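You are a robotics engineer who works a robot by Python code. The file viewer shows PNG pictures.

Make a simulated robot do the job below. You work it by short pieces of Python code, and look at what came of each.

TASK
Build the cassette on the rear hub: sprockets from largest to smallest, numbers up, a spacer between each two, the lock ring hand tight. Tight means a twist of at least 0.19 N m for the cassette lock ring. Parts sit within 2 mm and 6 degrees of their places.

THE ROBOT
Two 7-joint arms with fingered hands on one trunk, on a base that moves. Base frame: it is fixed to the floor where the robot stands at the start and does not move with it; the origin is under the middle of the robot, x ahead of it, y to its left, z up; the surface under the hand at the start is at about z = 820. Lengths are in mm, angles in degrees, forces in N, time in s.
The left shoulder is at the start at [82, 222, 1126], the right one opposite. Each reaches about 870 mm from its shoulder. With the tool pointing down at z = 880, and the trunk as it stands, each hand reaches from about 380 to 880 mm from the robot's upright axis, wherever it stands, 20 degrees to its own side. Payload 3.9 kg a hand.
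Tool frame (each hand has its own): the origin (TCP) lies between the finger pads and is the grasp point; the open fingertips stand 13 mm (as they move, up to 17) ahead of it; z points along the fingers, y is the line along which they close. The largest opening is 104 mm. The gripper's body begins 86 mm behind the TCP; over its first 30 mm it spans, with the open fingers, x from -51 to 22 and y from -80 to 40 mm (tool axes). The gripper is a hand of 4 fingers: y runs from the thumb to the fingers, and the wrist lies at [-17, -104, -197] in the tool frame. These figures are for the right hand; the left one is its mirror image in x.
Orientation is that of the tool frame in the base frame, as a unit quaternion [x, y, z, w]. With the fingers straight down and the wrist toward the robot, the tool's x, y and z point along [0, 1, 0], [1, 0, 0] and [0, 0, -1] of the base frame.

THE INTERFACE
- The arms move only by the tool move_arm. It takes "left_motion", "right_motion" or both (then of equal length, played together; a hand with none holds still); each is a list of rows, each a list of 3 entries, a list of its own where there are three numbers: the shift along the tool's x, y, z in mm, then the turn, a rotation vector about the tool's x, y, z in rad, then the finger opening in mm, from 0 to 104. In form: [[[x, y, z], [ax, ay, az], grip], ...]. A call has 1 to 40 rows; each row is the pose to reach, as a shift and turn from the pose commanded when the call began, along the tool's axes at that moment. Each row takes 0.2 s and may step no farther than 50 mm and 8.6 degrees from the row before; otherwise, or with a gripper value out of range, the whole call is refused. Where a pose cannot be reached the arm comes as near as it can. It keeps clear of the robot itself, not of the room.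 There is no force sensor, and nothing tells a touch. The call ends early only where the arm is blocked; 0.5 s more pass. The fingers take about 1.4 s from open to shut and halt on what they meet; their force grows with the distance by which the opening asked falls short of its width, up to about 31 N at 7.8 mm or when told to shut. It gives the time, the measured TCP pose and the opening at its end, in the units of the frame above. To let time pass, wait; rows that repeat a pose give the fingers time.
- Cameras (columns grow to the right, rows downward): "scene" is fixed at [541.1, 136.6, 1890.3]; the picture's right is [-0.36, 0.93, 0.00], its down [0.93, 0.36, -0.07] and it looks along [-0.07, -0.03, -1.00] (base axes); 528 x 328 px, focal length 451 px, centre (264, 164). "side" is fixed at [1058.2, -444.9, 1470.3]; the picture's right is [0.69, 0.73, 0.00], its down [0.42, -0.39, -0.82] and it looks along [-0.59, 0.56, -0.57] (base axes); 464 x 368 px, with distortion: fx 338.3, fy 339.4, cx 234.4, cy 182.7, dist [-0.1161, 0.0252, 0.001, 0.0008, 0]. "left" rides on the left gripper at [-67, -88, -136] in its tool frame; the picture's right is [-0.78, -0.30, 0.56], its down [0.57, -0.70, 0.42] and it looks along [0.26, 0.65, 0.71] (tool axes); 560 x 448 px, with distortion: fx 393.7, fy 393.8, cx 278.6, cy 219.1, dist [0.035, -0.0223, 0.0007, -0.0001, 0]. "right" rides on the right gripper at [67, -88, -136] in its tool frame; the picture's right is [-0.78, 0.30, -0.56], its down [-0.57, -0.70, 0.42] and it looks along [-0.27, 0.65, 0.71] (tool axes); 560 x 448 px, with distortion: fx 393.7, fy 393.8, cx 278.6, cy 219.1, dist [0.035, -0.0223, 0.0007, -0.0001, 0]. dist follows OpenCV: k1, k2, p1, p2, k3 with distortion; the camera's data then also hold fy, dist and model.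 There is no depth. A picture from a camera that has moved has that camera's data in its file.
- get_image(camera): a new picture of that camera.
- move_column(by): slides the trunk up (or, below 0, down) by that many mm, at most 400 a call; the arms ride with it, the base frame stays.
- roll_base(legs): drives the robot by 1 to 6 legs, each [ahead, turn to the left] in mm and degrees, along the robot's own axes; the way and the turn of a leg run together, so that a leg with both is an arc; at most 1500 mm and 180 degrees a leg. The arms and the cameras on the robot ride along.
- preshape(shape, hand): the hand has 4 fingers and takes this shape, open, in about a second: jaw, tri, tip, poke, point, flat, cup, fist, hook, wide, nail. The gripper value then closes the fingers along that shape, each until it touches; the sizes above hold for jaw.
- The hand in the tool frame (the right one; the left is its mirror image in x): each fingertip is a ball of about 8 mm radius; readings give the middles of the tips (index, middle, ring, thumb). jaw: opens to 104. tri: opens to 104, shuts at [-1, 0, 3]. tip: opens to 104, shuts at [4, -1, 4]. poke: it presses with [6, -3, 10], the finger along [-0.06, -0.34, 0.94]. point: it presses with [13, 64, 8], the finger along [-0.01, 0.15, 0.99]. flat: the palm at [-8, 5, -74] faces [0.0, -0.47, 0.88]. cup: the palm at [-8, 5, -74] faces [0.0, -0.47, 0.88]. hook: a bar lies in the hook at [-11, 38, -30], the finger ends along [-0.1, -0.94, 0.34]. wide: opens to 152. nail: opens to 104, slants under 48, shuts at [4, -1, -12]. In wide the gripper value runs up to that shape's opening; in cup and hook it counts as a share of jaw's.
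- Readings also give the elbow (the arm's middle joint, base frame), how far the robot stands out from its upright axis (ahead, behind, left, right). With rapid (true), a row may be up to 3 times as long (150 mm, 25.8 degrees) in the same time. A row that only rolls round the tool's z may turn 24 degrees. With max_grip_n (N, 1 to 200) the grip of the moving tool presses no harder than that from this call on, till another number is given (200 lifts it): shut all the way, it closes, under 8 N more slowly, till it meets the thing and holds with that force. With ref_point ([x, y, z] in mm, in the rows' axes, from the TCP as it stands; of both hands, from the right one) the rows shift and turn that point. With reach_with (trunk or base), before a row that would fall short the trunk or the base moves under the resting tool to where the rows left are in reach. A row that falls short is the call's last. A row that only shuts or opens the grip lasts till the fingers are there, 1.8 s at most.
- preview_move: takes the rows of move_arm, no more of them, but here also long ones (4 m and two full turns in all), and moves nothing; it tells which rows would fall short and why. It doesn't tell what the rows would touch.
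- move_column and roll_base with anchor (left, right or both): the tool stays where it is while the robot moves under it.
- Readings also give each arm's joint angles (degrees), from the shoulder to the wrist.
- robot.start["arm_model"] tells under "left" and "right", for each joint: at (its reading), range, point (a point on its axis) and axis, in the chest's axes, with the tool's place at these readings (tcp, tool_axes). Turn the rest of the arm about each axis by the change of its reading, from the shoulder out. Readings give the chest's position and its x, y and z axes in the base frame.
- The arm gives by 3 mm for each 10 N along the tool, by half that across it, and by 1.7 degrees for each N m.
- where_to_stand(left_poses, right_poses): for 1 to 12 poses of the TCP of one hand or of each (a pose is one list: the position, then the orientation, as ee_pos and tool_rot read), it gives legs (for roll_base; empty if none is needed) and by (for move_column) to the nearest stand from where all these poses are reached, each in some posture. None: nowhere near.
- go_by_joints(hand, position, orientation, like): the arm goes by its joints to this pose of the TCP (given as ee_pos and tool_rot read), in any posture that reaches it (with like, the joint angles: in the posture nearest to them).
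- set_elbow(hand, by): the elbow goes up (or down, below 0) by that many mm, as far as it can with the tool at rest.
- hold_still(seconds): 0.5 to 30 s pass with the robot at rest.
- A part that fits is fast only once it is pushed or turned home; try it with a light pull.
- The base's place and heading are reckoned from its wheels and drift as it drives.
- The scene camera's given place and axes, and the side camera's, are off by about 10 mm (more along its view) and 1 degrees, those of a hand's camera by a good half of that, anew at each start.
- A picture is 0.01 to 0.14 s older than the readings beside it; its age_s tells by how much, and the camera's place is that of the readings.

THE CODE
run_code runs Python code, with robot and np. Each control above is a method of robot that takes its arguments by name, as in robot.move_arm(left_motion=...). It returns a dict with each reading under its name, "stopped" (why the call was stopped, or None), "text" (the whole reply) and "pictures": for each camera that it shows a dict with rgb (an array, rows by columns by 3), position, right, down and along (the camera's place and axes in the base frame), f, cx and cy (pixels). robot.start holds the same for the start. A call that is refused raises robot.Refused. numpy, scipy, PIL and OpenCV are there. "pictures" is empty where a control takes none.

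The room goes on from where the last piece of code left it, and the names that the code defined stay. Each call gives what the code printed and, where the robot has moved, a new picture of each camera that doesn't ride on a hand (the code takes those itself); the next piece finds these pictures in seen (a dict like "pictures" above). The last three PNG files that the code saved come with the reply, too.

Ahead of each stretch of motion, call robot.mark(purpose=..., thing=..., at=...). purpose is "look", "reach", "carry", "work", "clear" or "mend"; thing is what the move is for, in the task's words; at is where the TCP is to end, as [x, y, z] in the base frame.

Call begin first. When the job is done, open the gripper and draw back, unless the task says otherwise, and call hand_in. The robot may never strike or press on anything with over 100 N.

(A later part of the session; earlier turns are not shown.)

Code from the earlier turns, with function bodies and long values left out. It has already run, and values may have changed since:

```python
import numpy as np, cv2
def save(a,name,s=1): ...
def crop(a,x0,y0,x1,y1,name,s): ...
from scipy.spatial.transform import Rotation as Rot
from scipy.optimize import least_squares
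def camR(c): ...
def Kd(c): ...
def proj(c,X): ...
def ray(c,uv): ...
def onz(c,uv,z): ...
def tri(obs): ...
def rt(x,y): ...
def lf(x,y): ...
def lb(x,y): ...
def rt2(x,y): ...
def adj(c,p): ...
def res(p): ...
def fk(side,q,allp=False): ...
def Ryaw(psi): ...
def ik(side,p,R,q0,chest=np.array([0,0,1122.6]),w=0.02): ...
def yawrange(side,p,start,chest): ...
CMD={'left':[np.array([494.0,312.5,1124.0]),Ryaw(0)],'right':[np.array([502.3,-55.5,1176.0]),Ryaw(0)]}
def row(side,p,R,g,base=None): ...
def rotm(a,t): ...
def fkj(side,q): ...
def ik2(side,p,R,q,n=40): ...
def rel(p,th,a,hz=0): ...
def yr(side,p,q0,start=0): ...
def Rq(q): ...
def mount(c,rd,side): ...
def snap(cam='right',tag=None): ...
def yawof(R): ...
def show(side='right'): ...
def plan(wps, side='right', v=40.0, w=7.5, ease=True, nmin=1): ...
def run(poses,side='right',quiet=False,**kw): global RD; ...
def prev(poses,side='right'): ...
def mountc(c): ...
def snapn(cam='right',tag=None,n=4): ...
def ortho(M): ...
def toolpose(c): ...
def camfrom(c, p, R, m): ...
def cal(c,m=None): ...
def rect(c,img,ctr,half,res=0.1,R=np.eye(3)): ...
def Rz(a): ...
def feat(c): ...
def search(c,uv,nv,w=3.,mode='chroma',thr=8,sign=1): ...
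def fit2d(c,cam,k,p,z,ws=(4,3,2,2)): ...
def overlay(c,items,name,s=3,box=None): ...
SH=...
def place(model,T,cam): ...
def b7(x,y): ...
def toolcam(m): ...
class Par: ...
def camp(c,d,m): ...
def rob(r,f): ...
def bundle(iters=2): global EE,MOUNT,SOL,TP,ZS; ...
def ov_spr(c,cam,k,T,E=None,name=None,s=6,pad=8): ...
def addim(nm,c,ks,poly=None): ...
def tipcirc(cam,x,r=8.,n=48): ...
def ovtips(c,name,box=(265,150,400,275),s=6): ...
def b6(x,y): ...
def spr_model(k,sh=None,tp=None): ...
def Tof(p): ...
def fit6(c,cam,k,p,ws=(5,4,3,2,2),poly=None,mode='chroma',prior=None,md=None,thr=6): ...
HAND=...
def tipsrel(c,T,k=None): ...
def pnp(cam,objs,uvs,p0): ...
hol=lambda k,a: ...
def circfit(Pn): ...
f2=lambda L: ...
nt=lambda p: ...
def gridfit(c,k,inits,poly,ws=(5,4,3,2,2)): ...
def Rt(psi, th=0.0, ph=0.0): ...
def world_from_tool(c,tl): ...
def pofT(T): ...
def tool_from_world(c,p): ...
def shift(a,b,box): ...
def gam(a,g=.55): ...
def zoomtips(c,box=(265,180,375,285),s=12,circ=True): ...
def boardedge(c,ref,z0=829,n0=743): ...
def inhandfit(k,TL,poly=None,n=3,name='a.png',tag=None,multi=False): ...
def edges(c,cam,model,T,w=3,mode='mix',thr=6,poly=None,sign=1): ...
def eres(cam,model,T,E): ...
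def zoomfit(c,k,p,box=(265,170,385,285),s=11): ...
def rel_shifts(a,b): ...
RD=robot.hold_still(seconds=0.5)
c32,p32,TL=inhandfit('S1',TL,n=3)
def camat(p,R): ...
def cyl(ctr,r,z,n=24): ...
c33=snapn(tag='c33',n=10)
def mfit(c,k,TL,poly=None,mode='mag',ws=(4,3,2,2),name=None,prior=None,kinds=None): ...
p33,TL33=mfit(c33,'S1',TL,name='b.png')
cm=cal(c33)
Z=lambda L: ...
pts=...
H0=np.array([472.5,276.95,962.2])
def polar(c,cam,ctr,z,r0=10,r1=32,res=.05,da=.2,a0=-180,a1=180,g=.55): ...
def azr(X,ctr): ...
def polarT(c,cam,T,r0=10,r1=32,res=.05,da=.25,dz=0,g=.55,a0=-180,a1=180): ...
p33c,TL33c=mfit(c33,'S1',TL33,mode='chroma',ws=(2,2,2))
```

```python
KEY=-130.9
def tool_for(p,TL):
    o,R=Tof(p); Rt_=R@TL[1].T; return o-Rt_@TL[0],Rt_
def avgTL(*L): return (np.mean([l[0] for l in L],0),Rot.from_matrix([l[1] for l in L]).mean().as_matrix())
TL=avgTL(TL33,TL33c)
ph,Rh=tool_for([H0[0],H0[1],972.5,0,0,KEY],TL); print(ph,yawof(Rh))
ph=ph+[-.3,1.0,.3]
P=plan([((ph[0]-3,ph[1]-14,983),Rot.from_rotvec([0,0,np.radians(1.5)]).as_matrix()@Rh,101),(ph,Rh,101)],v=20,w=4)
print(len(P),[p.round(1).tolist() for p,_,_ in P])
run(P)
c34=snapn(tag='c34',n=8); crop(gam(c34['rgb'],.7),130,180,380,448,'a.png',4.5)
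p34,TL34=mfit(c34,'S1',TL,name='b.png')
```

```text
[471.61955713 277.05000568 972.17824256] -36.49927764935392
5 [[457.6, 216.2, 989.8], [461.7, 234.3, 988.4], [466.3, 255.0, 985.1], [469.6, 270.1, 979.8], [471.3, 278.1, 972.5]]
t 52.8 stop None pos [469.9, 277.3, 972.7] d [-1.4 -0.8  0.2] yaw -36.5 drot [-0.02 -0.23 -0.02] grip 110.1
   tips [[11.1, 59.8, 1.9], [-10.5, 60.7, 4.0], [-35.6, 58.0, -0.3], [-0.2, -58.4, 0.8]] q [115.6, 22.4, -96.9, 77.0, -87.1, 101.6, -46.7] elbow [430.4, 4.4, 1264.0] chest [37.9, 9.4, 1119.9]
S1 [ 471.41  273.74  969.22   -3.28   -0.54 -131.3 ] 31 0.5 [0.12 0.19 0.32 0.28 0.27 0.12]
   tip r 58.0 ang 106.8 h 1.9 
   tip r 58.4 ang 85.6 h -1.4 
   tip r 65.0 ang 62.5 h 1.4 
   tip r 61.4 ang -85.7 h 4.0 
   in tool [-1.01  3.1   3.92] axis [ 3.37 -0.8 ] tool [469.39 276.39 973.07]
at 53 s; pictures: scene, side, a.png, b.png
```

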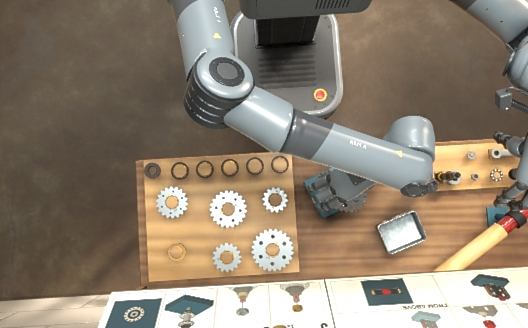

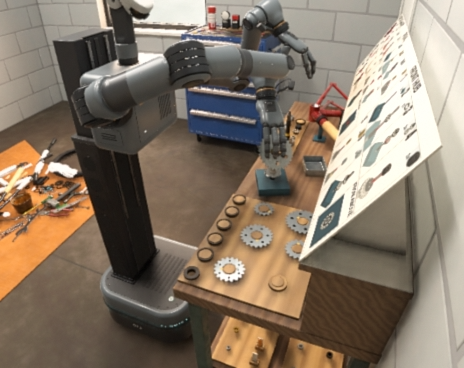

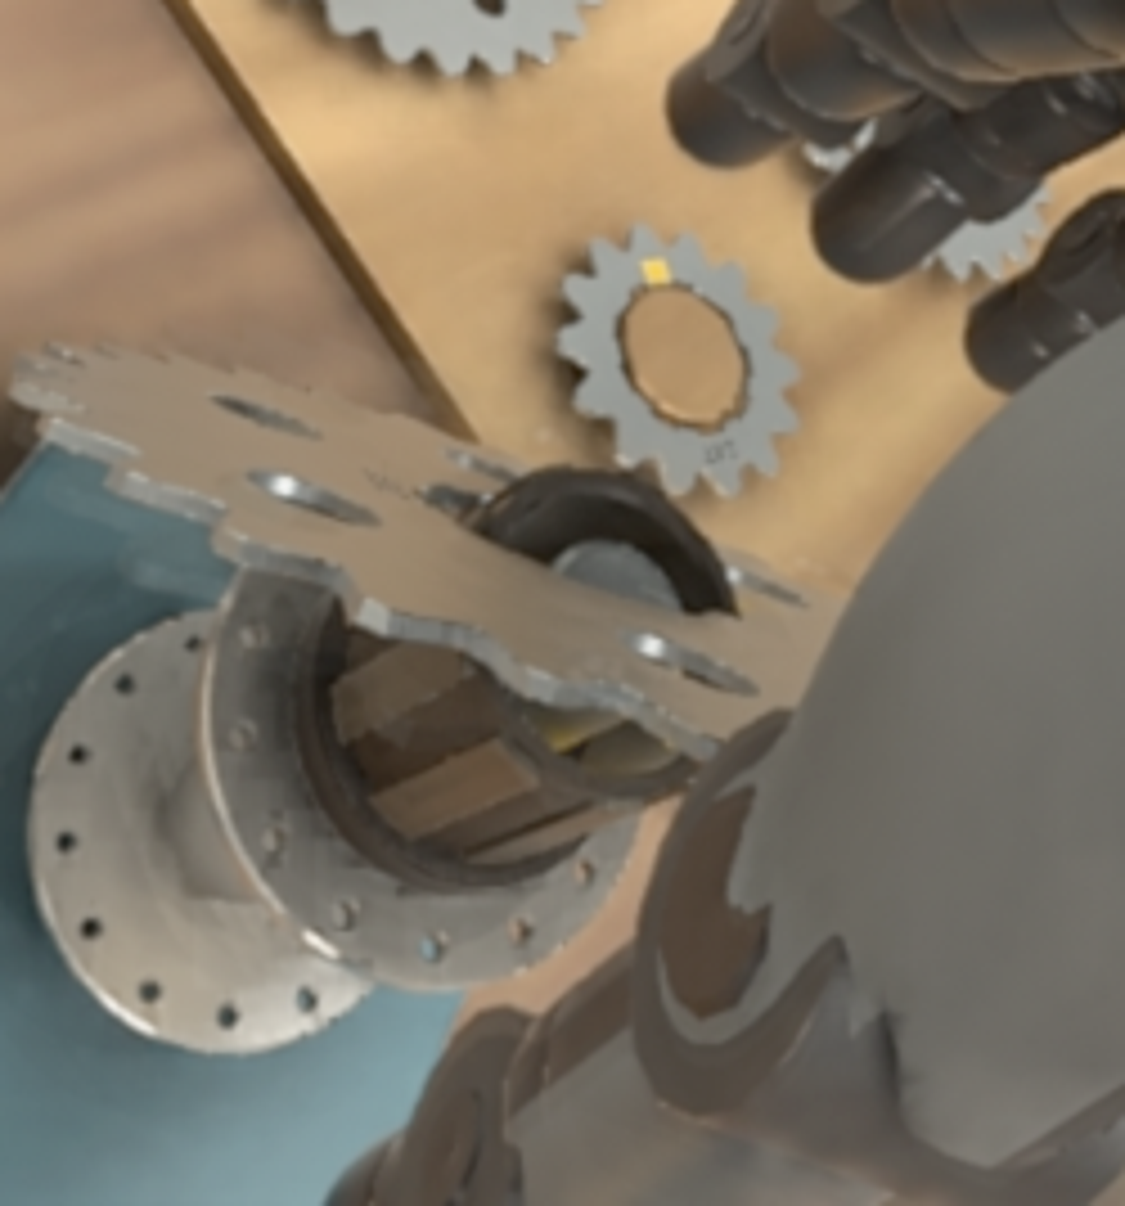

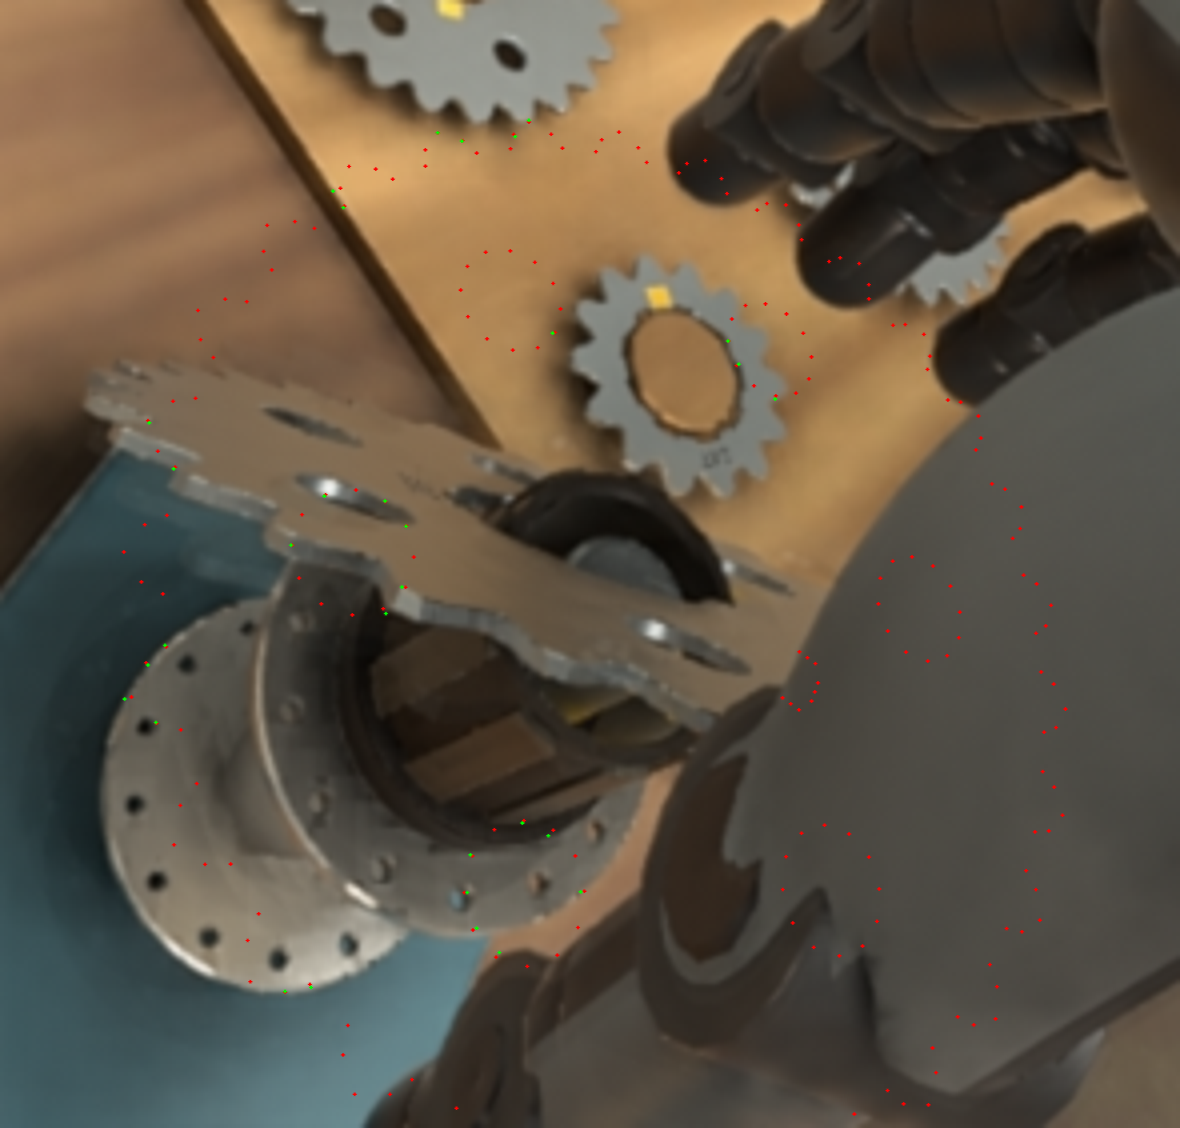

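```python
c34=snapn(tag='c34',n=8); save(gam(c34['rgb'],.75),'a.png',2.2)
sc2=snapn('scene',n=6); sd2=snapn('side',n=6); cl2=snapn('left',n=2)
crop(sc2['rgb'],290,140,400,235,'b.png',9); crop(sd2['rgb'],235,110,315,205,'c.png',10)
print(RD['time_s'])
```

```text
52.8
at 53 s; pictures: a.png, b.png, c.png
```

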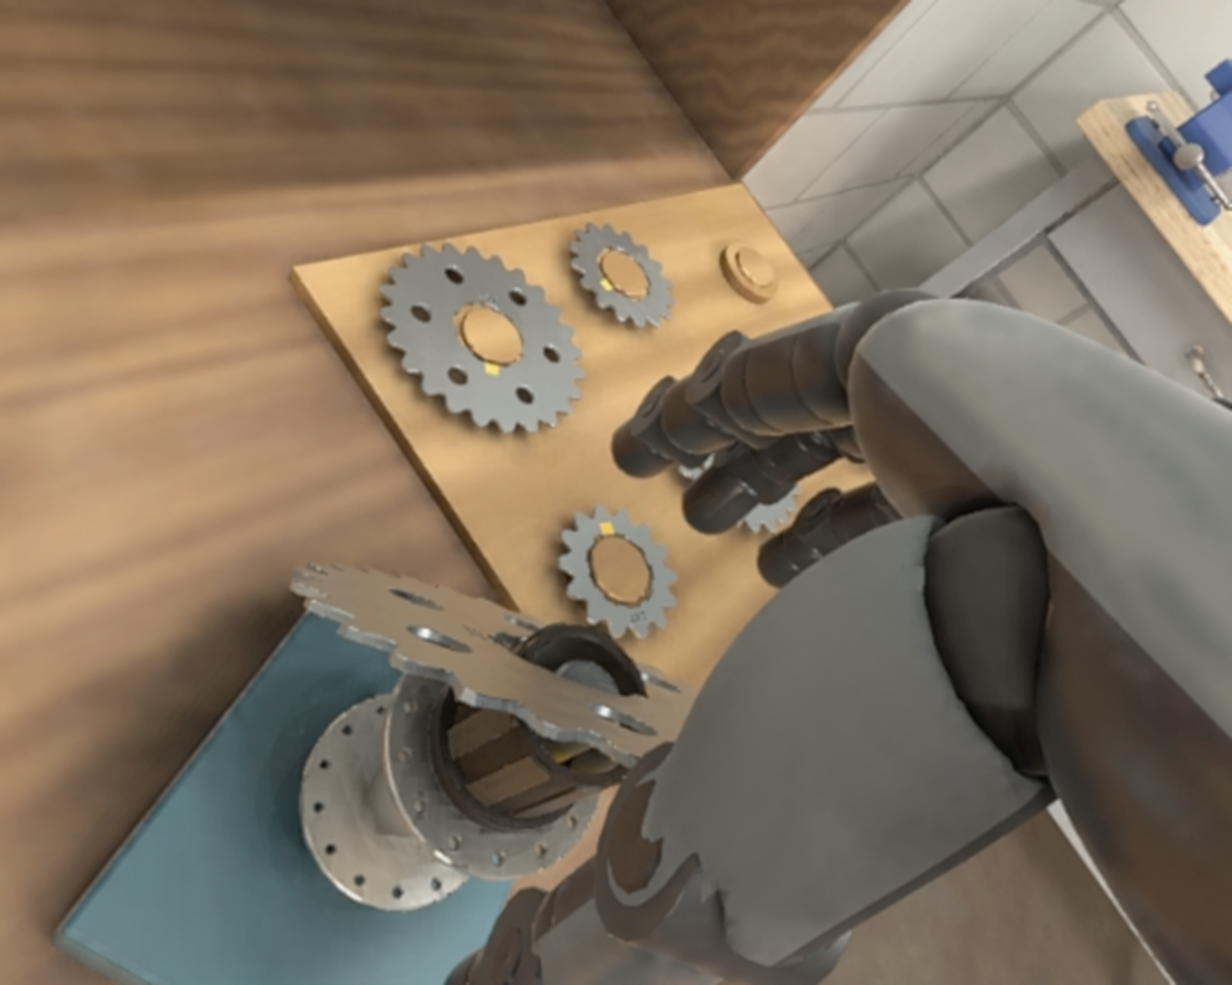

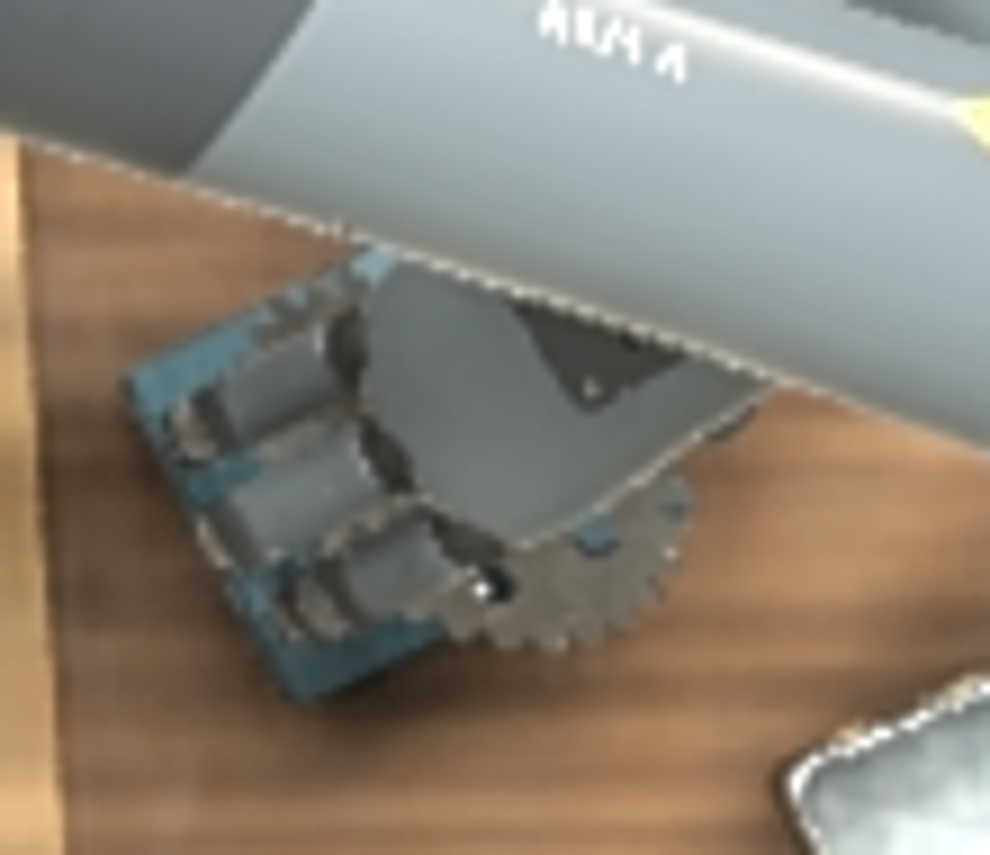

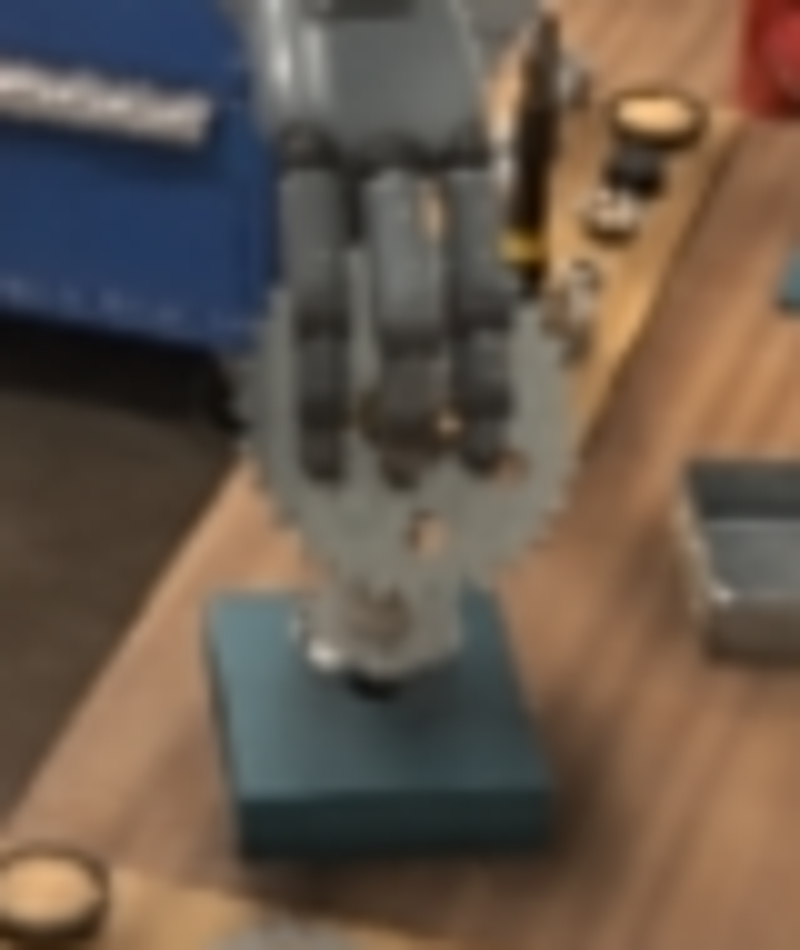

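```python
cm4=cal(c34)
obs=np.array([(415,598),(440,638),(520,622),(620,716),(660,682)])/2.2-.27
L=np.array([[36.27*np.cos(np.radians(a)),36.27*np.sin(np.radians(a)),0] for a in (150,210,90,270,30)])
def f(p):
    T=Tof(p); return (proj(cm4,T[0]+L@T[1].T)-obs).ravel()
s=least_squares(f,[472,277,962,20,25,-131]); print(s.x.round(1),s.fun.round(1))
p34=s.x; T=Tof(p34); print('normal',T[1][:,2].round(3),np.degrees(np.arccos(T[1][2,2])))
md=spr_model('S1'); X=T[0]+md[0]@T[1][:,:2].T
bore=T[0]+cyl([0,0],16.4,0,36)@T[1].T
hubp=np.vstack([cyl(H0,16.3,962.2),cyl(H0,8.4,963.5),cyl(H0,28.3,926.5)])
overlay(c34,[(proj(cm4,X),(255,0,0)),(proj(cm4,bore),(0,255,0)),(proj(cm4,hubp),(0,200,255))],'a.png',5,(120,230,360,430))
tipsrel(c34,T)
```

```text
[ 480.1  275.8  957.3   18.8   50.7 -116.6] [-0.1  0.  -0.8 -0.5  1.7  0.8  0.8  0.4 -1.6 -0.8]
normal [ 0.759 -0.282  0.587] 54.04819035648822
   tip r 18.9 ang 69.7 h 49.7 
   tip r 33.5 ang 34.7 h 44.2 
   tip r 53.4 ang 14.1 h 38.6 
   tip r 51.4 ang -98.6 h -46.2 
   in tool [ 5.15  8.86 15.89] axis [13.37 45.5 ] tool [469.41 276.92 972.86]
at 53 s; pictures: a.png
```

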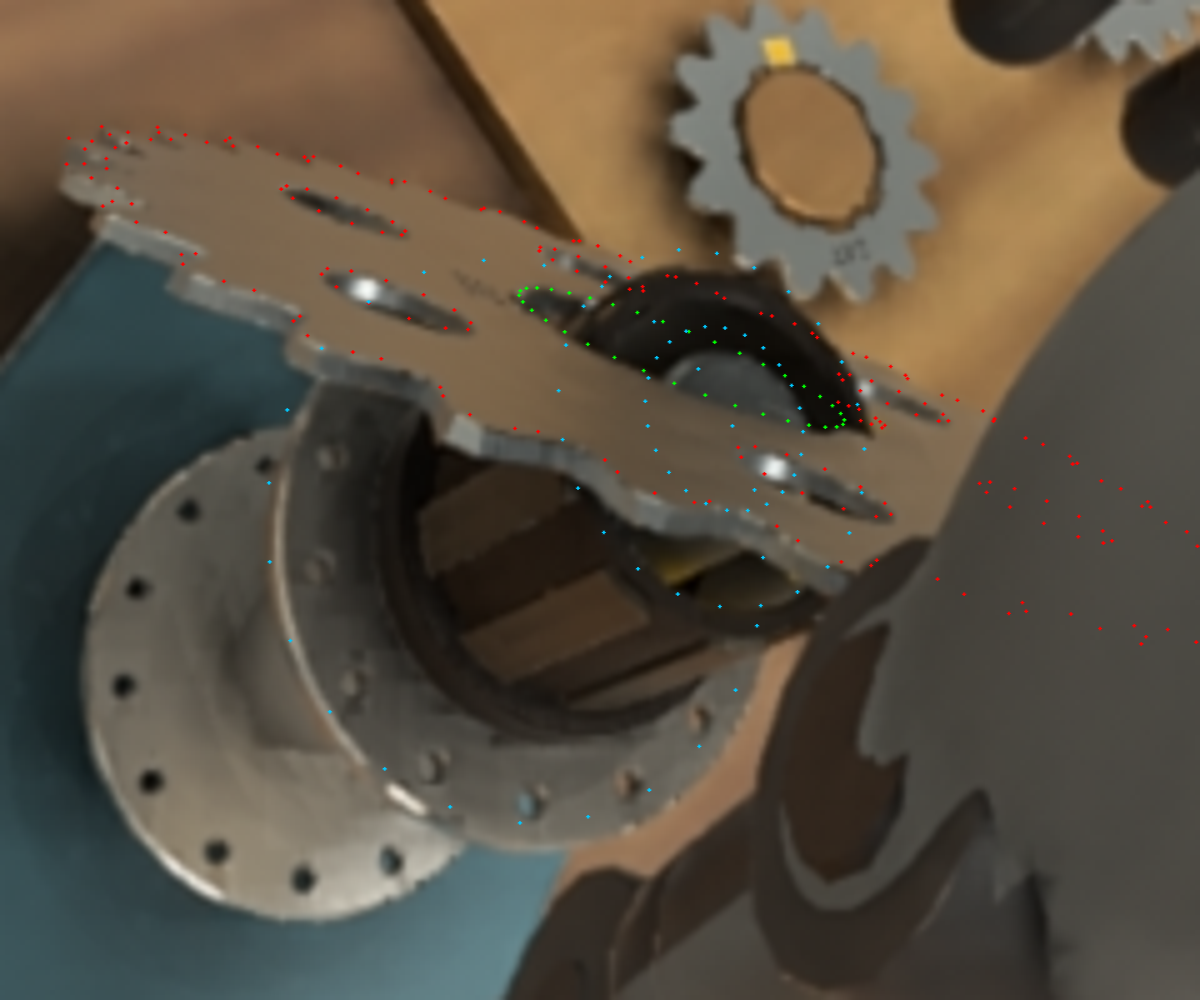

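```python
def cedges(c,cam,ctr,r,z,angs,w=3,mode='mag',thr=4,sign=1):
    a=np.radians(angs); X=np.c_[ctr[0]+r*np.cos(a),ctr[1]+r*np.sin(a),np.full(len(a),z)]; N=np.c_[np.cos(a),np.sin(a),0*a]; Tg=np.c_[-np.sin(a),np.cos(a),0*a]
    uv=proj(cam,X); tv=proj(cam,X+.1*Tg)-uv; nv=np.c_[tv[:,1],-tv[:,0]]; nv/=np.linalg.norm(nv,axis=1)[:,None]
    nv*=np.sign(np.einsum('ij,ij->i',nv,proj(cam,X+.1*N)-uv))[:,None]
    m,ok=search(c,uv,nv,w,mode,thr,sign); return m[ok]
def cres(cam,m,ctr,r,z):
    X=onz(cam,m,z); return np.linalg.norm(X[:,:2]-ctr[:2],axis=1)-r
Z4=lambda L: np.array(L,float)/5+[120-.4,230-.4]
h33=Z([(315,243),(160,335),(58,480),(43,650),(122,810),(280,915),(476,937),(660,885),(792,775),(862,630)])
l33=Z([(17,1012),(151,1092),(312,1109),(467,1060)])
h34=Z4([(330,455),(317,570),(352,684),(431,767),(531,802),(627,783),(699,716)])
l34=Z4([(265,465),(189,511),(136,588),(123,685),(151,781),(217,852),(303,879),(391,861)])
print(azr(onz(cm,h33,926.5),H0)[:,0],azr(onz(cm4,h34,925),H0).tolist())
print(azr(onz(cm,l33,872),H0).tolist(),azr(onz(cm4,l34,872),H0).tolist())
```

```text
[  36.22   61.69   87.45  112.99  139.04  164.94 -169.2  -143.36 -118.17  -91.97] [[64.49, 22.24], [92.95, 23.13], [119.48, 24.42], [144.71, 25.36], [169.17, 26.25], [-167.25, 26.88], [-143.67, 26.87]]
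[[139.35, 24.54], [165.0, 24.35], [-169.75, 24.47], [-144.63, 24.4]] [[11.07, 22.0], [39.97, 22.41], [67.07, 23.51], [92.97, 24.29], [118.27, 25.26], [142.81, 26.09], [166.24, 26.48], [-170.11, 26.6]]
at 53 s; pictures: none, as the robot has not moved
```

```python
da=360/14
i33=np.arange(10); i34=np.arange(1,8); j33=np.arange(4,8); j34=np.arange(-1,7)
def ring(x,y,z,r,a): a=np.radians(a); return np.c_[x+r*np.cos(a),y+r*np.sin(a),np.full(len(a),z)]
rim34o=Z4([(620,300),(680,271),(740,270),(800,300),(845,355),(868,420),(600,545),(650,600),(720,632),(790,630)])
ax34=Z4([(675,375),(715,353),(760,366),(795,405)])
def f(v):
    x,y,zu,zl,r,a0,b0,zr,ro,ri,za,ra=v
    return np.r_[(proj(cm,ring(x,y,zu,r,a0+da*i33))-h33).ravel(),(proj(cm4,ring(x,y,zu,r,a0+da*i34))-h34).ravel(),
      (proj(cm,ring(x,y,zl,r,b0+da*j33))-l33).ravel(),(proj(cm4,ring(x,y,zl,r,b0+da*j34))-l34).ravel(),
      2*cres(cm,pts['rim_o'][0],[x,y],ro,zr),2*cres(cm,pts['rim_i'][0],[x,y],ri,zr),2*cres(cm4,rim34o,[x,y],ro,zr),2*cres(cm,pts['axle'][0],[x,y],ra,za),2*cres(cm4,ax34,[x,y],ra,za)]
s=least_squares(f,[472.5,277,926,872,24.4,36,36,962,16.3,14,964,8.4]); print(s.x.round(2)); print(s.fun.round(1))
```

```text
[470.82 277.52 929.61 873.4   24.01  36.51  37.33 964.49  16.25  13.78 965.52   7.97]
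[-0.7  1.7 -1.2  1.4 -1.3  1.5 -1.5  2.  -1.1  1.8 -0.8  1.5 -0.8  1.7 -0.8  1.2 -0.4  0.8 -0.8  1.1  0.5 -2.1  0.8 -2.7  1.2 -3.1  1.  -2.9  0.9 -2.8  0.9
 -2.8  0.9 -2.3 -0.5  2.5 -0.7  2.4 -0.3  1.7 -0.1  1.1 -1.  -0.8 -0.4 -0.8  0.3 -0.6  0.2 -0.6  0.5 -1.   0.5 -1.6  0.6 -1.7  0.3 -2.1 -1.3 -0.4  0.5  1.5
  1.2  0.3 -1.7 -1.9 -1.8 -0.   0.2  0.3  0.6  0.6  0.6 -0.6 -1.  -0.7 -1.7 -2.1 -0.9 -0.  -0.1 -0.9  2.3  2.5  2.2  2.3 -0.2  0.6  2.1  2.5  2.  -1.  -2.
 -2.3 -1.7]
at 53 s; pictures: none, as the robot has not moved
```

```python
def camoff(cam,o):
    d=dict(cam); Rr=Rot.from_rotvec(np.radians(o[3:6])).as_matrix(); d['position']=cam['position']+o[:3]
    for k in ('right','down','along'): d[k]=Rr@cam[k]
    return d
def f(v):
    x,y,zu,zl,r,a0,b0,zr,ro,ri,za,ra=v[:12]; A=camoff(cm,v[12:18]); B=camoff(cm4,v[18:24])
    return np.r_[np.r_[(proj(A,ring(x,y,zu,r,a0+da*i33))-h33).ravel(),(proj(B,ring(x,y,zu,r,a0+da*i34))-h34).ravel(),
      (proj(A,ring(x,y,zl,r,b0+da*j33))-l33).ravel(),(proj(B,ring(x,y,zl,r,b0+da*j34))-l34).ravel(),
      2*cres(A,pts['rim_o'][0],[x,y],ro,zr),2*cres(A,pts['rim_i'][0],[x,y],ri,zr),2*cres(B,rim34o,[x,y],ro,zr),2*cres(A,pts['axle'][0],[x,y],ra,za),2*cres(B,ax34,[x,y],ra,za)]/.3,
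      v[12:24]/np.array([.6,.6,.6,.15,.15,.15]*2)]
s=least_squares(f,np.r_[s.x[:12],np.zeros(12)]); print(s.x.round(2)); print((s.fun*.3).round(1)); print(np.sqrt(np.diag(np.linalg.inv(s.jac.T@s.jac))).round(2))
HS=s.x.copy(); cm4b=camoff(cm4,HS[18:24]); cm3b=camoff(cm,HS[12:18])
print(azr(onz(cm3b,Z([(745,575),(835,512),(868,540),(778,615)]),HS[7]+.5),HS[:2]).tolist())
print(azr(onz(cm3b,Z([(288,460),(340,550),(442,626),(546,660),(670,655),(275,348)]),HS[7]-1.7),HS[:2]).tolist())
print(azr(onz(cm3b,pts['sh'][0],HS[2]+4),HS[:2]).tolist())
```

```text
[469.61 278.77 931.92 877.64  23.7   36.38  36.35 966.71  16.05  13.65 967.46   8.1   -0.79   1.1    0.29  -0.01   0.09   0.11   0.79  -1.1   -0.29   0.06
   0.15   0.  ]
[ 0.5  0.6  0.   0.1 -0.1  0.1 -0.3  0.4 -0.   0.2  0.1 -0.1 -0.1  0.2 -0.3 -0.1  0.1 -0.3 -0.2  0.1 -0.4  0.  -0.1 -0.3  0.2 -0.5  0.1 -0.1  0.1  0.1  0.3
 -0.   0.5  0.3  0.2 -0.2 -0.3  0.1 -0.  -0.1  0.3 -0.3 -0.3 -0.   0.  -0.2  0.4  0.  -0.   0.2 -0.1  0.1 -0.2 -0.1 -0.   0.1 -0.1  0.  -0.5 -0.2 -0.   0.3
 -0.3 -0.6 -0.5 -0.4 -0.5  0.7  0.2 -0.4 -0.7 -1.  -0.3  0.6  0.4  0.4 -0.4 -0.3  1.   1.6  0.9 -0.6  0.7  0.3 -0.2 -0.  -0.2 -0.2  0.6  0.8  0.9 -0.4 -0.3
 -0.6 -0.7 -0.4  0.6  0.1 -0.   0.2  0.2  0.4 -0.6 -0.1  0.1  0.3  0. ]
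[0.7  0.8  2.06 2.74 0.26 0.14 0.18 1.68 0.17 0.16 1.68 0.11 0.49 0.57 0.45 0.07 0.08 0.12 0.49 0.57 0.45 0.11 0.06 0.12]
[[-143.96, 14.01], [-119.07, 14.13], [-119.59, 16.56], [-142.12, 16.83]]
[[119.66, 16.62], [138.69, 16.7], [160.66, 16.69], [178.99, 16.79], [-159.95, 16.6], [97.91, 16.62]]
[[103.92, 18.56], [76.94, 19.2], [121.74, 18.16], [147.75, 18.1], [174.3, 17.68], [-149.53, 17.51]]
at 53 s; pictures: none, as the robot has not moved
```

```python
HUBP=HS[:2].copy(); ZR=HS[7]
crop(gam(c34['rgb'],.7),125,245,325,355,'a.png',7)
T=Tof(p34); t0=np.arange(28)*360/28+SH['S1'][4]
tips=np.c_[58.5*np.cos(np.radians(t0)),58.5*np.sin(np.radians(t0)),0*t0]
for i,(a,uv) in enumerate(zip(t0,proj(cm4,T[0]+tips@T[1].T))): print(i,round(a),((uv-[125,245]+.5)*7).round(0))
```

```text
0 -6 [1663.  659.]
1 6 [1572.  597.]
2 19 [1463.  534.]
3 32 [1341.  470.]
4 45 [1212.  408.]
5 58 [1077.  348.]
6 71 [940. 292.]
7 84 [802. 239.]
8 96 [665. 191.]
9 109 [531. 149.]
10 122 [404. 114.]
11 135 [287.  88.]
12 148 [186.  73.]
13 161 [107.  72.]
14 174 [61. 88.]
15 186 [ 58. 125.]
16 199 [109. 184.]
17 212 [221. 265.]
18 225 [396. 365.]
19 238 [623. 475.]
20 251 [882. 585.]
21 264 [1143.  682.]
22 276 [1377.  754.]
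23 289 [1563.  797.]
24 302 [1688.  809.]
25 315 [1753.  796.]
26 328 [1763.  763.]
27 341 [1730.  715.]
at 53 s; pictures: a.png
```

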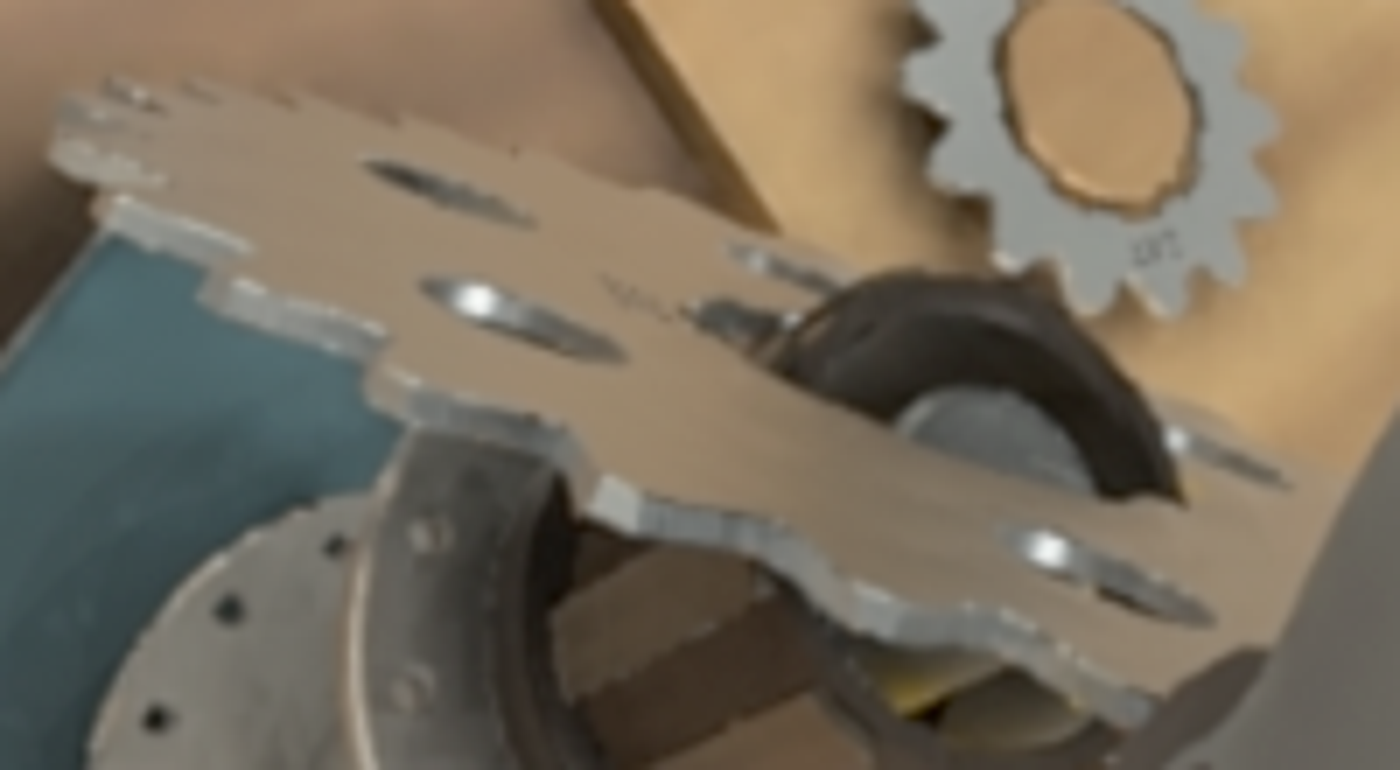

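```python
Z7=lambda L: np.array(L,float)/7+[125-.5,245-.5]
obs=Z7([(55,140),(105,192),(215,277),(385,375),(620,478),(880,600),(1145,692),(450,193),(522,318),(790,268),(1108,575),(1220,452),(415,120),(660,188)])
L=np.vstack([tips[15:22],[hol('S1',a) for a in (150,210,90,270,30)],tips[[10,8]]])
p34,e=pnp(cm4b,L,obs,p34); T=Tof(p34); n_=T[1][:,2]; print(p34.round(1),e,n_.round(3),np.degrees(np.arccos(n_[2])),np.degrees(np.arctan2(n_[1],n_[0])))
print('rel hub',T[0]-np.r_[HUBP,ZR])
d_=np.array([0,0,-1.])+n_[2]*n_; d_/=np.linalg.norm(d_); dl=T[1].T@d_; print('downslope in plate',np.degrees(np.arctan2(dl[1],dl[0])))
Xo=T[0]+cyl([0,0],58.5,0,56)@T[1].T
hubp=np.vstack([cyl(HUBP,16.3,ZR),cyl(HUBP,28,HS[2]),cyl(HUBP,28,HS[3])])
a=overlay(sc2,[(proj(sc2,Xo),(255,0,0))],None,7,(300,150,390,225)); b=overlay(sd2,[(proj(sd2,Xo),(255,0,0)),(proj(sd2,hubp),(0,255,0))],None,7,(240,120,310,195))
save(np.hstack([a,b]),'a.png')
print(robot.start['arm_model']['left'])
```

```text
[ 480.2  275.1  957.3   18.4   50.9 -116.5] 1.3918952623242262 [ 0.762 -0.275  0.587] 54.0621059851318 -19.849720064129592
rel hub [10.59852633 -3.70101585 -9.39849099]
downslope in plate 96.65246487972436
{'at': [35.24, 58.7, 9.74, 128.34, 64.34, -115.02, 38.42], 'range': [[-66.0, 170.0], [-23.0, 147.0], [-147.0, 147.0], [2.0, 144.0], [-164.0, 164.0], [-115.0, 115.0], [-172.0, 172.0]], 'point': [[69.8, 153.5, 0.1], [81.6, 221.9, 3.7], [119.1, 292.5, -30.0], [228.6, 455.0, -88.7], [286.5, 411.3, -2.0], [389.5, 329.0, 198.4], [422.6, 329.0, 154.5]], 'axis': [[0.0001, -0.9553, -0.2956], [0.8167, -0.1705, 0.5513], [-0.4321, -0.814, 0.3883], [0.5152, -0.5762, -0.6345], [-0.3125, 0.563, -0.7651], [-0.4963, -0.7835, -0.3739], [-0.6017, 0.0, 0.7987]], 'slides': [False, False, False, False, False, False, False], 'tcp': [493.9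, 312.2, 1.8], 'tool_axes': [[0.0, 1.0, -0.0001], [1.0, 0.0, -0.0001], [-0.0001, -0.0001, -1.0]]}
at 53 s; pictures: a.png
```

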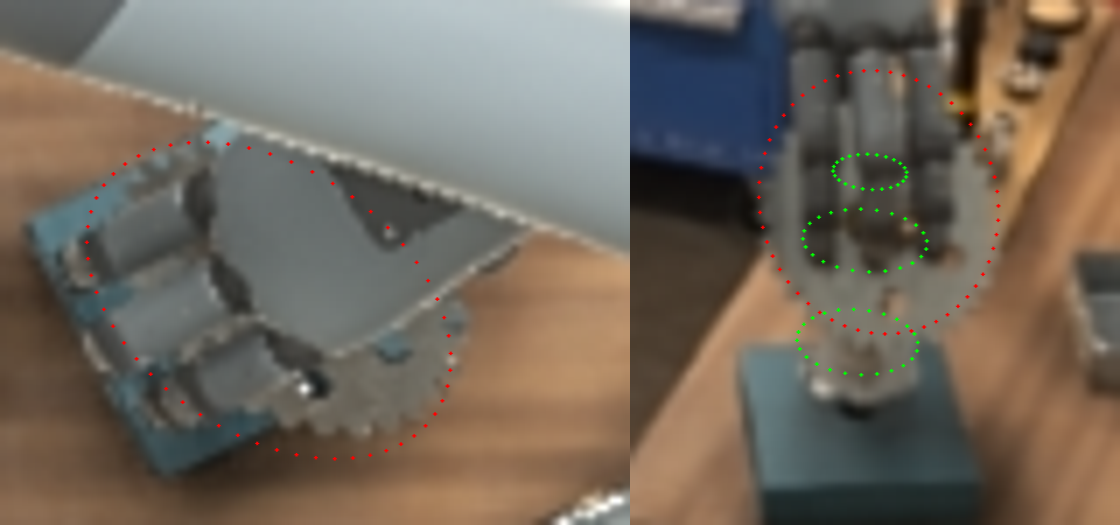

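```python
from scipy.spatial.transform import Slerp
def chest(): return np.array(RD['chest position']),np.array(RD['chest axes']).T
def simpath(side,wps,q=None,dz=0,verbose=True,n=8):
    cp,cR=chest(); cp=cp+[0,0,dz]; q=np.array(RD[side+'_joint angles']) if q is None else q
    pp,RR,_,_=fkj(side,q); cur=(cp+cR@pp,cR@RR); out=[]
    for p,R in wps:
        sl=Slerp([0,1],Rot.from_matrix([cur[1],R])); em=0
        for t in np.linspace(0,1,n+1)[1:]:
            q,e=ik2(side,cR.T@(cur[0]*(1-t)+np.array(p)*t-cp),cR.T@sl(t).as_matrix(),q); em=max(em,e)
        pts_=fkj(side,q)[3]@cR.T+cp; cur=(np.array(p,float),R); out.append((q.copy(),em))
        if verbose: print('  q',q.round(0),'err %.1f'%em,'elbow',pts_[3].round(0),'wrist',pts_[5].round(0),'n',round(nt(pts_[5])[0]))
    return out
def pinchpose(T,ang,r=43,th=1.9):
    # pinch at plate angle ang, fingers on the numbered face
    u=np.array([np.cos(np.radians(ang)),np.sin(np.radians(ang)),0]); z=-T[1]@u; y=T[1][:,2]; R=np.c_[np.cross(y,z),y,z]
    return T[0]+T[1]@(u*r+[0,0,-th/2]),R
Tlev=Tof([*HUBP,ZR+8,0,0,KEY]); Tseat=Tof([*HUBP,ZR-28,0,0,KEY])
for side,angs in (('left',(-83,-60,-45,-30)),('right',(-45,-20,7))):
    for a in angs:
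        g=pinchpose(T,a); pre=(g[0]-60*g[1][:,2],g[1]); print(side,a,'final az',(KEY+a+180))
        simpath(side,[pre,g,pinchpose(Tlev,a),pinchpose(Tseat,a)])
```

```text
left -83 final az -33.900000000000006
  q [  28.  -11.    9.  142.   37. -112.  -17.] err 51.1 elbow [173. 252. 880.] wrist [ 261.  408. 1182.] n 410
  q [  6. -16.  -7. 142.  27. -88. -28.] err 70.3 elbow [ 91. 190. 847.] wrist [ 273.  366. 1090.] n 402
  q [ -5. -20.  21. 120. 108. -80. -76.] err 3.8 elbow [ 48. 162. 844.] wrist [280. 426. 869.] n 434
  q [ -5. -20.  22. 114. 110. -83. -81.] err 0.0 elbow [ 45. 164. 843.] wrist [280. 426. 833.] n 434
left -60 final az -10.900000000000006
  q [  4. -10. -38. 142. -18. -77. -17.] err 55.4 elbow [ 73. 197. 841.] wrist [ 262.  238. 1128.] n 338
  q [ -6. -10. -33. 142.  -9. -66. -26.] err 50.7 elbow [ 30. 179. 837.] wrist [ 263.  269. 1077.] n 352
  q [-23.   4. -18. 116. -33.  40.  40.] err 25.1 elbow [-80. 210. 843.] wrist [237. 341. 869.] n 359
  q [-23.   3. -18. 111. -31.  45.  37.] err 0.0 elbow [-79. 204. 843.] wrist [237. 341. 833.] n 359
left -45 final az 4.099999999999994
  q [-24. -18. -60. 137. -51. -51. -23.] err 56.5 elbow [-21.  95. 869.] wrist [ 236.  159. 1087.] n 281
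  q [-22. -16. -47. 139. -31. -49. -32.] err 35.7 elbow [-19. 115. 858.] wrist [ 244.  216. 1056.] n 313
  q [-27.   9. -32. 126.  -1.  29.  -5.] err 0.0 elbow [-111.  209.  853.] wrist [229. 278. 869.] n 326
  q [-27.   9. -32. 120.  -0.  35.  -5.] err 0.0 elbow [-111.  213.  853.] wrist [229. 278. 833.] n 326
left -30 final az 19.099999999999994
  q [-10.   5. -61. 135. -67. -58.   4.] err 33.2 elbow [-29. 222. 832.] wrist [ 216.  126. 1051.] n 248
  q [ -8.   7. -51. 131. -61. -51.   7.] err 0.0 elbow [-22. 241. 830.] wrist [ 252.  164. 1022.] n 297
  q [  -6.   35.  -42.  117. -119.  -54.  127.] err 0.0 elbow [-68. 372. 871.] wrist [238. 216. 869.] n 307
  q [  -5.   35.  -44.  111. -122.  -58.  132.] err 0.0 elbow [-66. 372. 870.] wrist [238. 216. 833.] n 307
right -45 final az 4.099999999999994
  q [ 136.   20. -102.  123. -117.  106.   -7.] err 0.0 elbow [ 361.   10. 1344.] wrist [ 208.  162. 1077.] n 257
  q [ 131.   16. -109.  115. -123.  101.   -7.] err 0.0 elbow [ 373.   29. 1316.] wrist [ 247.  187. 1039.] n 303
  q [ 149.  -19. -124.   96. -110.  110.  -26.] err 72.4 elbow [ 214.  121. 1270.] wrist [241. 226. 945.] n 314
  q [ 143.  -19. -126.   95. -113.  110.  -25.] err 91.0 elbow [ 235.  126. 1255.] wrist [248. 224. 927.] n 320
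right -20 final az 29.099999999999994
  q [ 138.    8. -118.  134. -134.  110.   30.] err 0.0 elbow [ 331.   55. 1324.] wrist [241.  69. 992.] n 247
  q [ 135.    6. -122.  124. -138.  103.   27.] err 0.0 elbow [ 338.   65. 1305.] wrist [274. 114. 970.] n 296
  q [ 147.  -21. -129.  108. -126.  113.   -6.] err 49.2 elbow [ 218.  125. 1259.] wrist [272. 151. 921.] n 310
  q [ 140.  -21. -131.  106. -129.  113.   -8.] err 67.3 elbow [ 240.  129. 1243.] wrist [277. 153. 902.] n 316
right 7 final az 56.099999999999994
  q [ 139.  -12. -138.  128. -141.  109.   67.] err 54.9 elbow [ 276.  113. 1267.] wrist [314.  38. 933.] n 300
  q [ 133.  -12. -140.  117. -147.  109.   61.] err 51.6 elbow [ 296.  115. 1248.] wrist [334.  83. 906.] n 337
  q [ 146.  -12. -138.  122. -154.  109.    7.] err 91.5 elbow [ 252.  108. 1288.] wrist [347.  97. 956.] n 355
  q [ 138.  -12. -140.  117. -159.  109.    4.] err 105.5 elbow [ 279.  113. 1265.] wrist [355. 103. 928.] n 365
at 53 s; pictures: none, as the robot has not moved
```

```python
for side,angs in (('left',(-50,-40,-30,-20)),('right',(-20,7))):
    for a in angs:
        g=pinchpose(T,a); pre=(g[0]-35*g[1][:,2],g[1]); print('==',side,a,'final az',(KEY+a+180))
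        up=[(CMD[side][0]+[0,0,70],CMD[side][1],30)] if side=='right' else []
        W=up+[(pre[0],pre[1],30),(g[0],g[1],30),(*pinchpose(Tlev,a),30),(*pinchpose(Tseat,a),30)]
        try: print(prev(W,side))
        except Exception as e: print(e)
        r=robot.where_to_stand(**{side+'_poses':[list(map(float,p))+list(map(float,Rot.from_matrix(R).as_quat())) for p,R,_ in W[-4:]]}); print(r['text'])
```

```text
== left -50 final az -0.9000000000000057
left hand would fall short: row 1, 2, 3, 4 (row 1: joint 4, 6 at its end (1 is at the shoulder); short by 204.0 mm and 40.0 degrees; another posture of the arm reaches the last pose; with reach_with the robot looks for a place from which the rows are in reach)
left fingertips at the last pose, as now bent (base frame): [[430.0, 267.0, 997.0], [431.0, 290.0, 998.0], [428.0, 314.0, 998.0], [428.0, 279.0, 878.0]]
legs: []
by: 100.0
== left -40 final az 9.099999999999994
left hand would fall short: row 1, 2, 3, 4 (row 1: joint 4, 6 at its end (1 is at the shoulder); short by 221.0 mm and 44.0 degrees; another posture of the arm reaches the last pose; with reach_with the robot looks for a place from which the rows are in reach)
left fingertips at the last pose, as now bent (base frame): [[432.0, 260.0, 997.0], [430.0, 283.0, 998.0], [422.0, 306.0, 998.0], [429.0, 271.0, 878.0]]
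legs: []
by: 0.0
== left -30 final az 19.099999999999994
left hand would fall short: row 1, 2, 3, 4 (row 1: joint 4, 6 at its end (1 is at the shoulder); short by 238.0 mm and 49.0 degrees; another posture of the arm reaches the last pose; with reach_with the robot looks for a place from which the rows are in reach)
left fingertips at the last pose, as now bent (base frame): [[436.0, 254.0, 997.0], [430.0, 276.0, 998.0], [418.0, 297.0, 998.0], [430.0, 264.0, 878.0]]
legs: []
by: 0.0
== left -20 final az 29.099999999999994
left hand would fall short: row 1, 2, 3, 4 (row 1: joint 4, 6 at its end (1 is at the shoulder); short by 252.0 mm and 55.0 degrees; another posture of the arm reaches the last pose; with reach_with the robot looks for a place from which the rows are in reach)
left fingertips at the last pose, as now bent (base frame): [[441.0, 248.0, 997.0], [431.0, 269.0, 998.0], [416.0, 288.0, 998.0], [433.0, 258.0, 878.0]]
legs: []
by: 0.0
== right -20 final az 29.099999999999994
right hand would fall short: row 4, 5 (row 4: the arm would meet the robot's body; short by 24.0 mm and 50.0 degrees; another posture of the arm reaches the last pose; with reach_with the robot looks for a place from which the rows are in reach)
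right fingertips at the last pose, as now bent (base frame): [[426.0, 268.0, 999.0], [439.0, 249.0, 999.0], [448.0, 226.0, 996.0], [433.0, 258.0, 882.0]]
legs: []
by: 0.0
== right 7 final az 56.099999999999994
right hand would fall short: row 2, 3, 4, 5 (row 2: the arm would meet the robot's body; short by 15.0 mm and 13.0 degrees; another posture of the arm reaches the last pose; with reach_with the robot looks for a place from which the rows are in reach)
right fingertips at the last pose, as now bent (base frame): [[435.0, 249.0, 999.0], [455.0, 238.0, 999.0], [473.0, 222.0, 996.0], [446.0, 244.0, 882.0]]
legs: []
by: 100.0
at 53 s; pictures: scene, side
```

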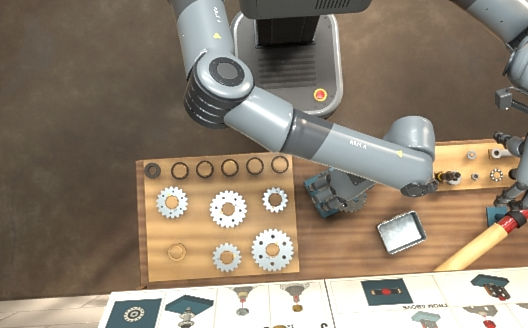

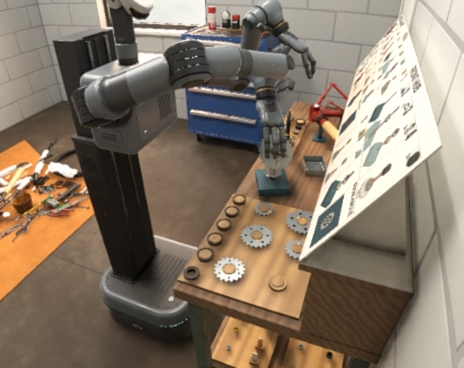

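```python
def rimpose(T,ang,depth=12):
    # fingers at plate angle ang, hand square to the plate
    y=T[1]@np.array([np.cos(np.radians(ang)),np.sin(np.radians(ang)),0]); z=-T[1][:,2]
    return T[0]+z*depth,np.c_[np.cross(y,z),y,z]
for a in (96,130,160,187,210,60,30,7,-20,-50):
    g=rimpose(T,a); pre=(g[0]-35*g[1][:,2],g[1]); print('== right rim',a,'final yaw',(KEY+a))
    W=[(CMD['right'][0]+[0,0,70],CMD['right'][1],30),(pre[0],pre[1],30),(g[0],g[1],30),(*rimpose(Tlev,a),30),(*rimpose(Tseat,a),30)]
    print(prev(W).split('\n')[0][:260])
    o=simpath('right',[w[:2] for w in W],verbose=False); print('   ',[(q.round(0).tolist(),round(e)) for q,e in o[2:4]])
```

```text
== right rim 96 final yaw -34.900000000000006
every row is in reach
    [([89.0, 42.0, -82.0, 74.0, -65.0, 83.0, -86.0], 0), ([115.0, 23.0, -97.0, 77.0, -87.0, 100.0, -48.0], 0)]
== right rim 130 final yaw -0.9000000000000057
every row is in reach
    [([81.0, 52.0, -77.0, 87.0, -67.0, 62.0, -113.0], 0), ([114.0, 34.0, -94.0, 94.0, -99.0, 86.0, -71.0], 0)]
== right rim 160 final yaw 29.099999999999994
every row is in reach
    [([70.0, 55.0, -72.0, 90.0, -59.0, 48.0, -149.0], 0), ([109.0, 44.0, -91.0, 103.0, -105.0, 69.0, -96.0], 0)]
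== right rim 187 final yaw 56.099999999999994
right hand would fall short: row 2, 3 (row 2: joint 7 at its end (1 is at the shoulder); short by 2.0 mm and 3.0 degrees; another posture of the arm reaches the last pose; with reach_with the robot looks for a place from which the rows are in reach)
    [([30.0, 19.0, -11.0, 83.0, -100.0, 83.0, -167.0], 86), ([55.0, 29.0, -34.0, 107.0, -135.0, 92.0, -149.0], 45)]
== right rim 210 final yaw 79.1
right hand would fall short: row 2, 3, 4 (row 2: joint 7 at its end (1 is at the shoulder); short by 14.0 mm and 25.0 degrees; another posture of the arm reaches the last pose; with reach_with the robot looks for a place from which the rows are in reach)
    [([14.0, 12.0, -3.0, 80.0, -99.0, 88.0, -169.0], 298), ([76.0, 50.0, -62.0, 101.0, -99.0, 60.0, -166.0], 285)]
== right rim 60 final yaw -70.9
every row is in reach
    [([92.0, 28.0, -86.0, 53.0, -57.0, 105.0, -64.0], 0), ([112.0, 14.0, -100.0, 58.0, -73.0, 112.0, -26.0], 0)]
== right rim 30 final yaw -100.9
right hand would fall short: row 2 (row 2: joint 3, 6 at its end (1 is at the shoulder); short by 9.0 mm and 8.0 degrees; another posture of the arm reaches the last pose; with reach_with the robot looks for a place from which the rows are in reach)
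    [([109.0, 11.0, -144.0, 40.0, -0.0, 113.0, -61.0], 14), ([128.0, 2.0, -145.0, 50.0, -16.0, 104.0, -19.0], 0)]
== right rim 7 final yaw -123.9
right hand would fall short: row 2, 3, 4 (row 2: joint 3, 6 at its end (1 is at the shoulder); short by 34.0 mm and 40.0 degrees; another posture of the arm reaches the last pose; with reach_with the robot looks for a place from which the rows are in reach)
    [([108.0, 15.0, -143.0, 48.0, 7.0, 113.0, -40.0], 47), ([123.0, 4.0, -145.0, 47.0, -8.0, 107.0, 1.0], 25)]
== right rim -20 final yaw -150.9
right hand would fall short: row 2, 3, 4, 5 (row 2: the arm would meet the robot's body; short by 51.0 mm and 73.0 degrees; another posture of the arm reaches the last pose; with reach_with the robot looks for a place from which the rows are in reach)
    [([94.0, 25.0, -117.0, 46.0, -2.0, 112.0, -1.0], 93), ([121.0, 10.0, -144.0, 52.0, 3.0, 100.0, 23.0], 68)]
== right rim -50 final yaw -180.9
right hand would fall short: row 2, 3, 4, 5 (row 2: the arm would meet the robot's body; short by 59.0 mm and 105.0 degrees; another posture of the arm reaches the last pose; with reach_with the robot looks for a place from which the rows are in reach)
    [([87.0, 24.0, -115.0, 44.0, 13.0, 111.0, 29.0], 55), ([114.0, 26.0, -125.0, 63.0, -7.0, 85.0, 55.0], 36)]
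at 53 s; pictures: scene, side
```

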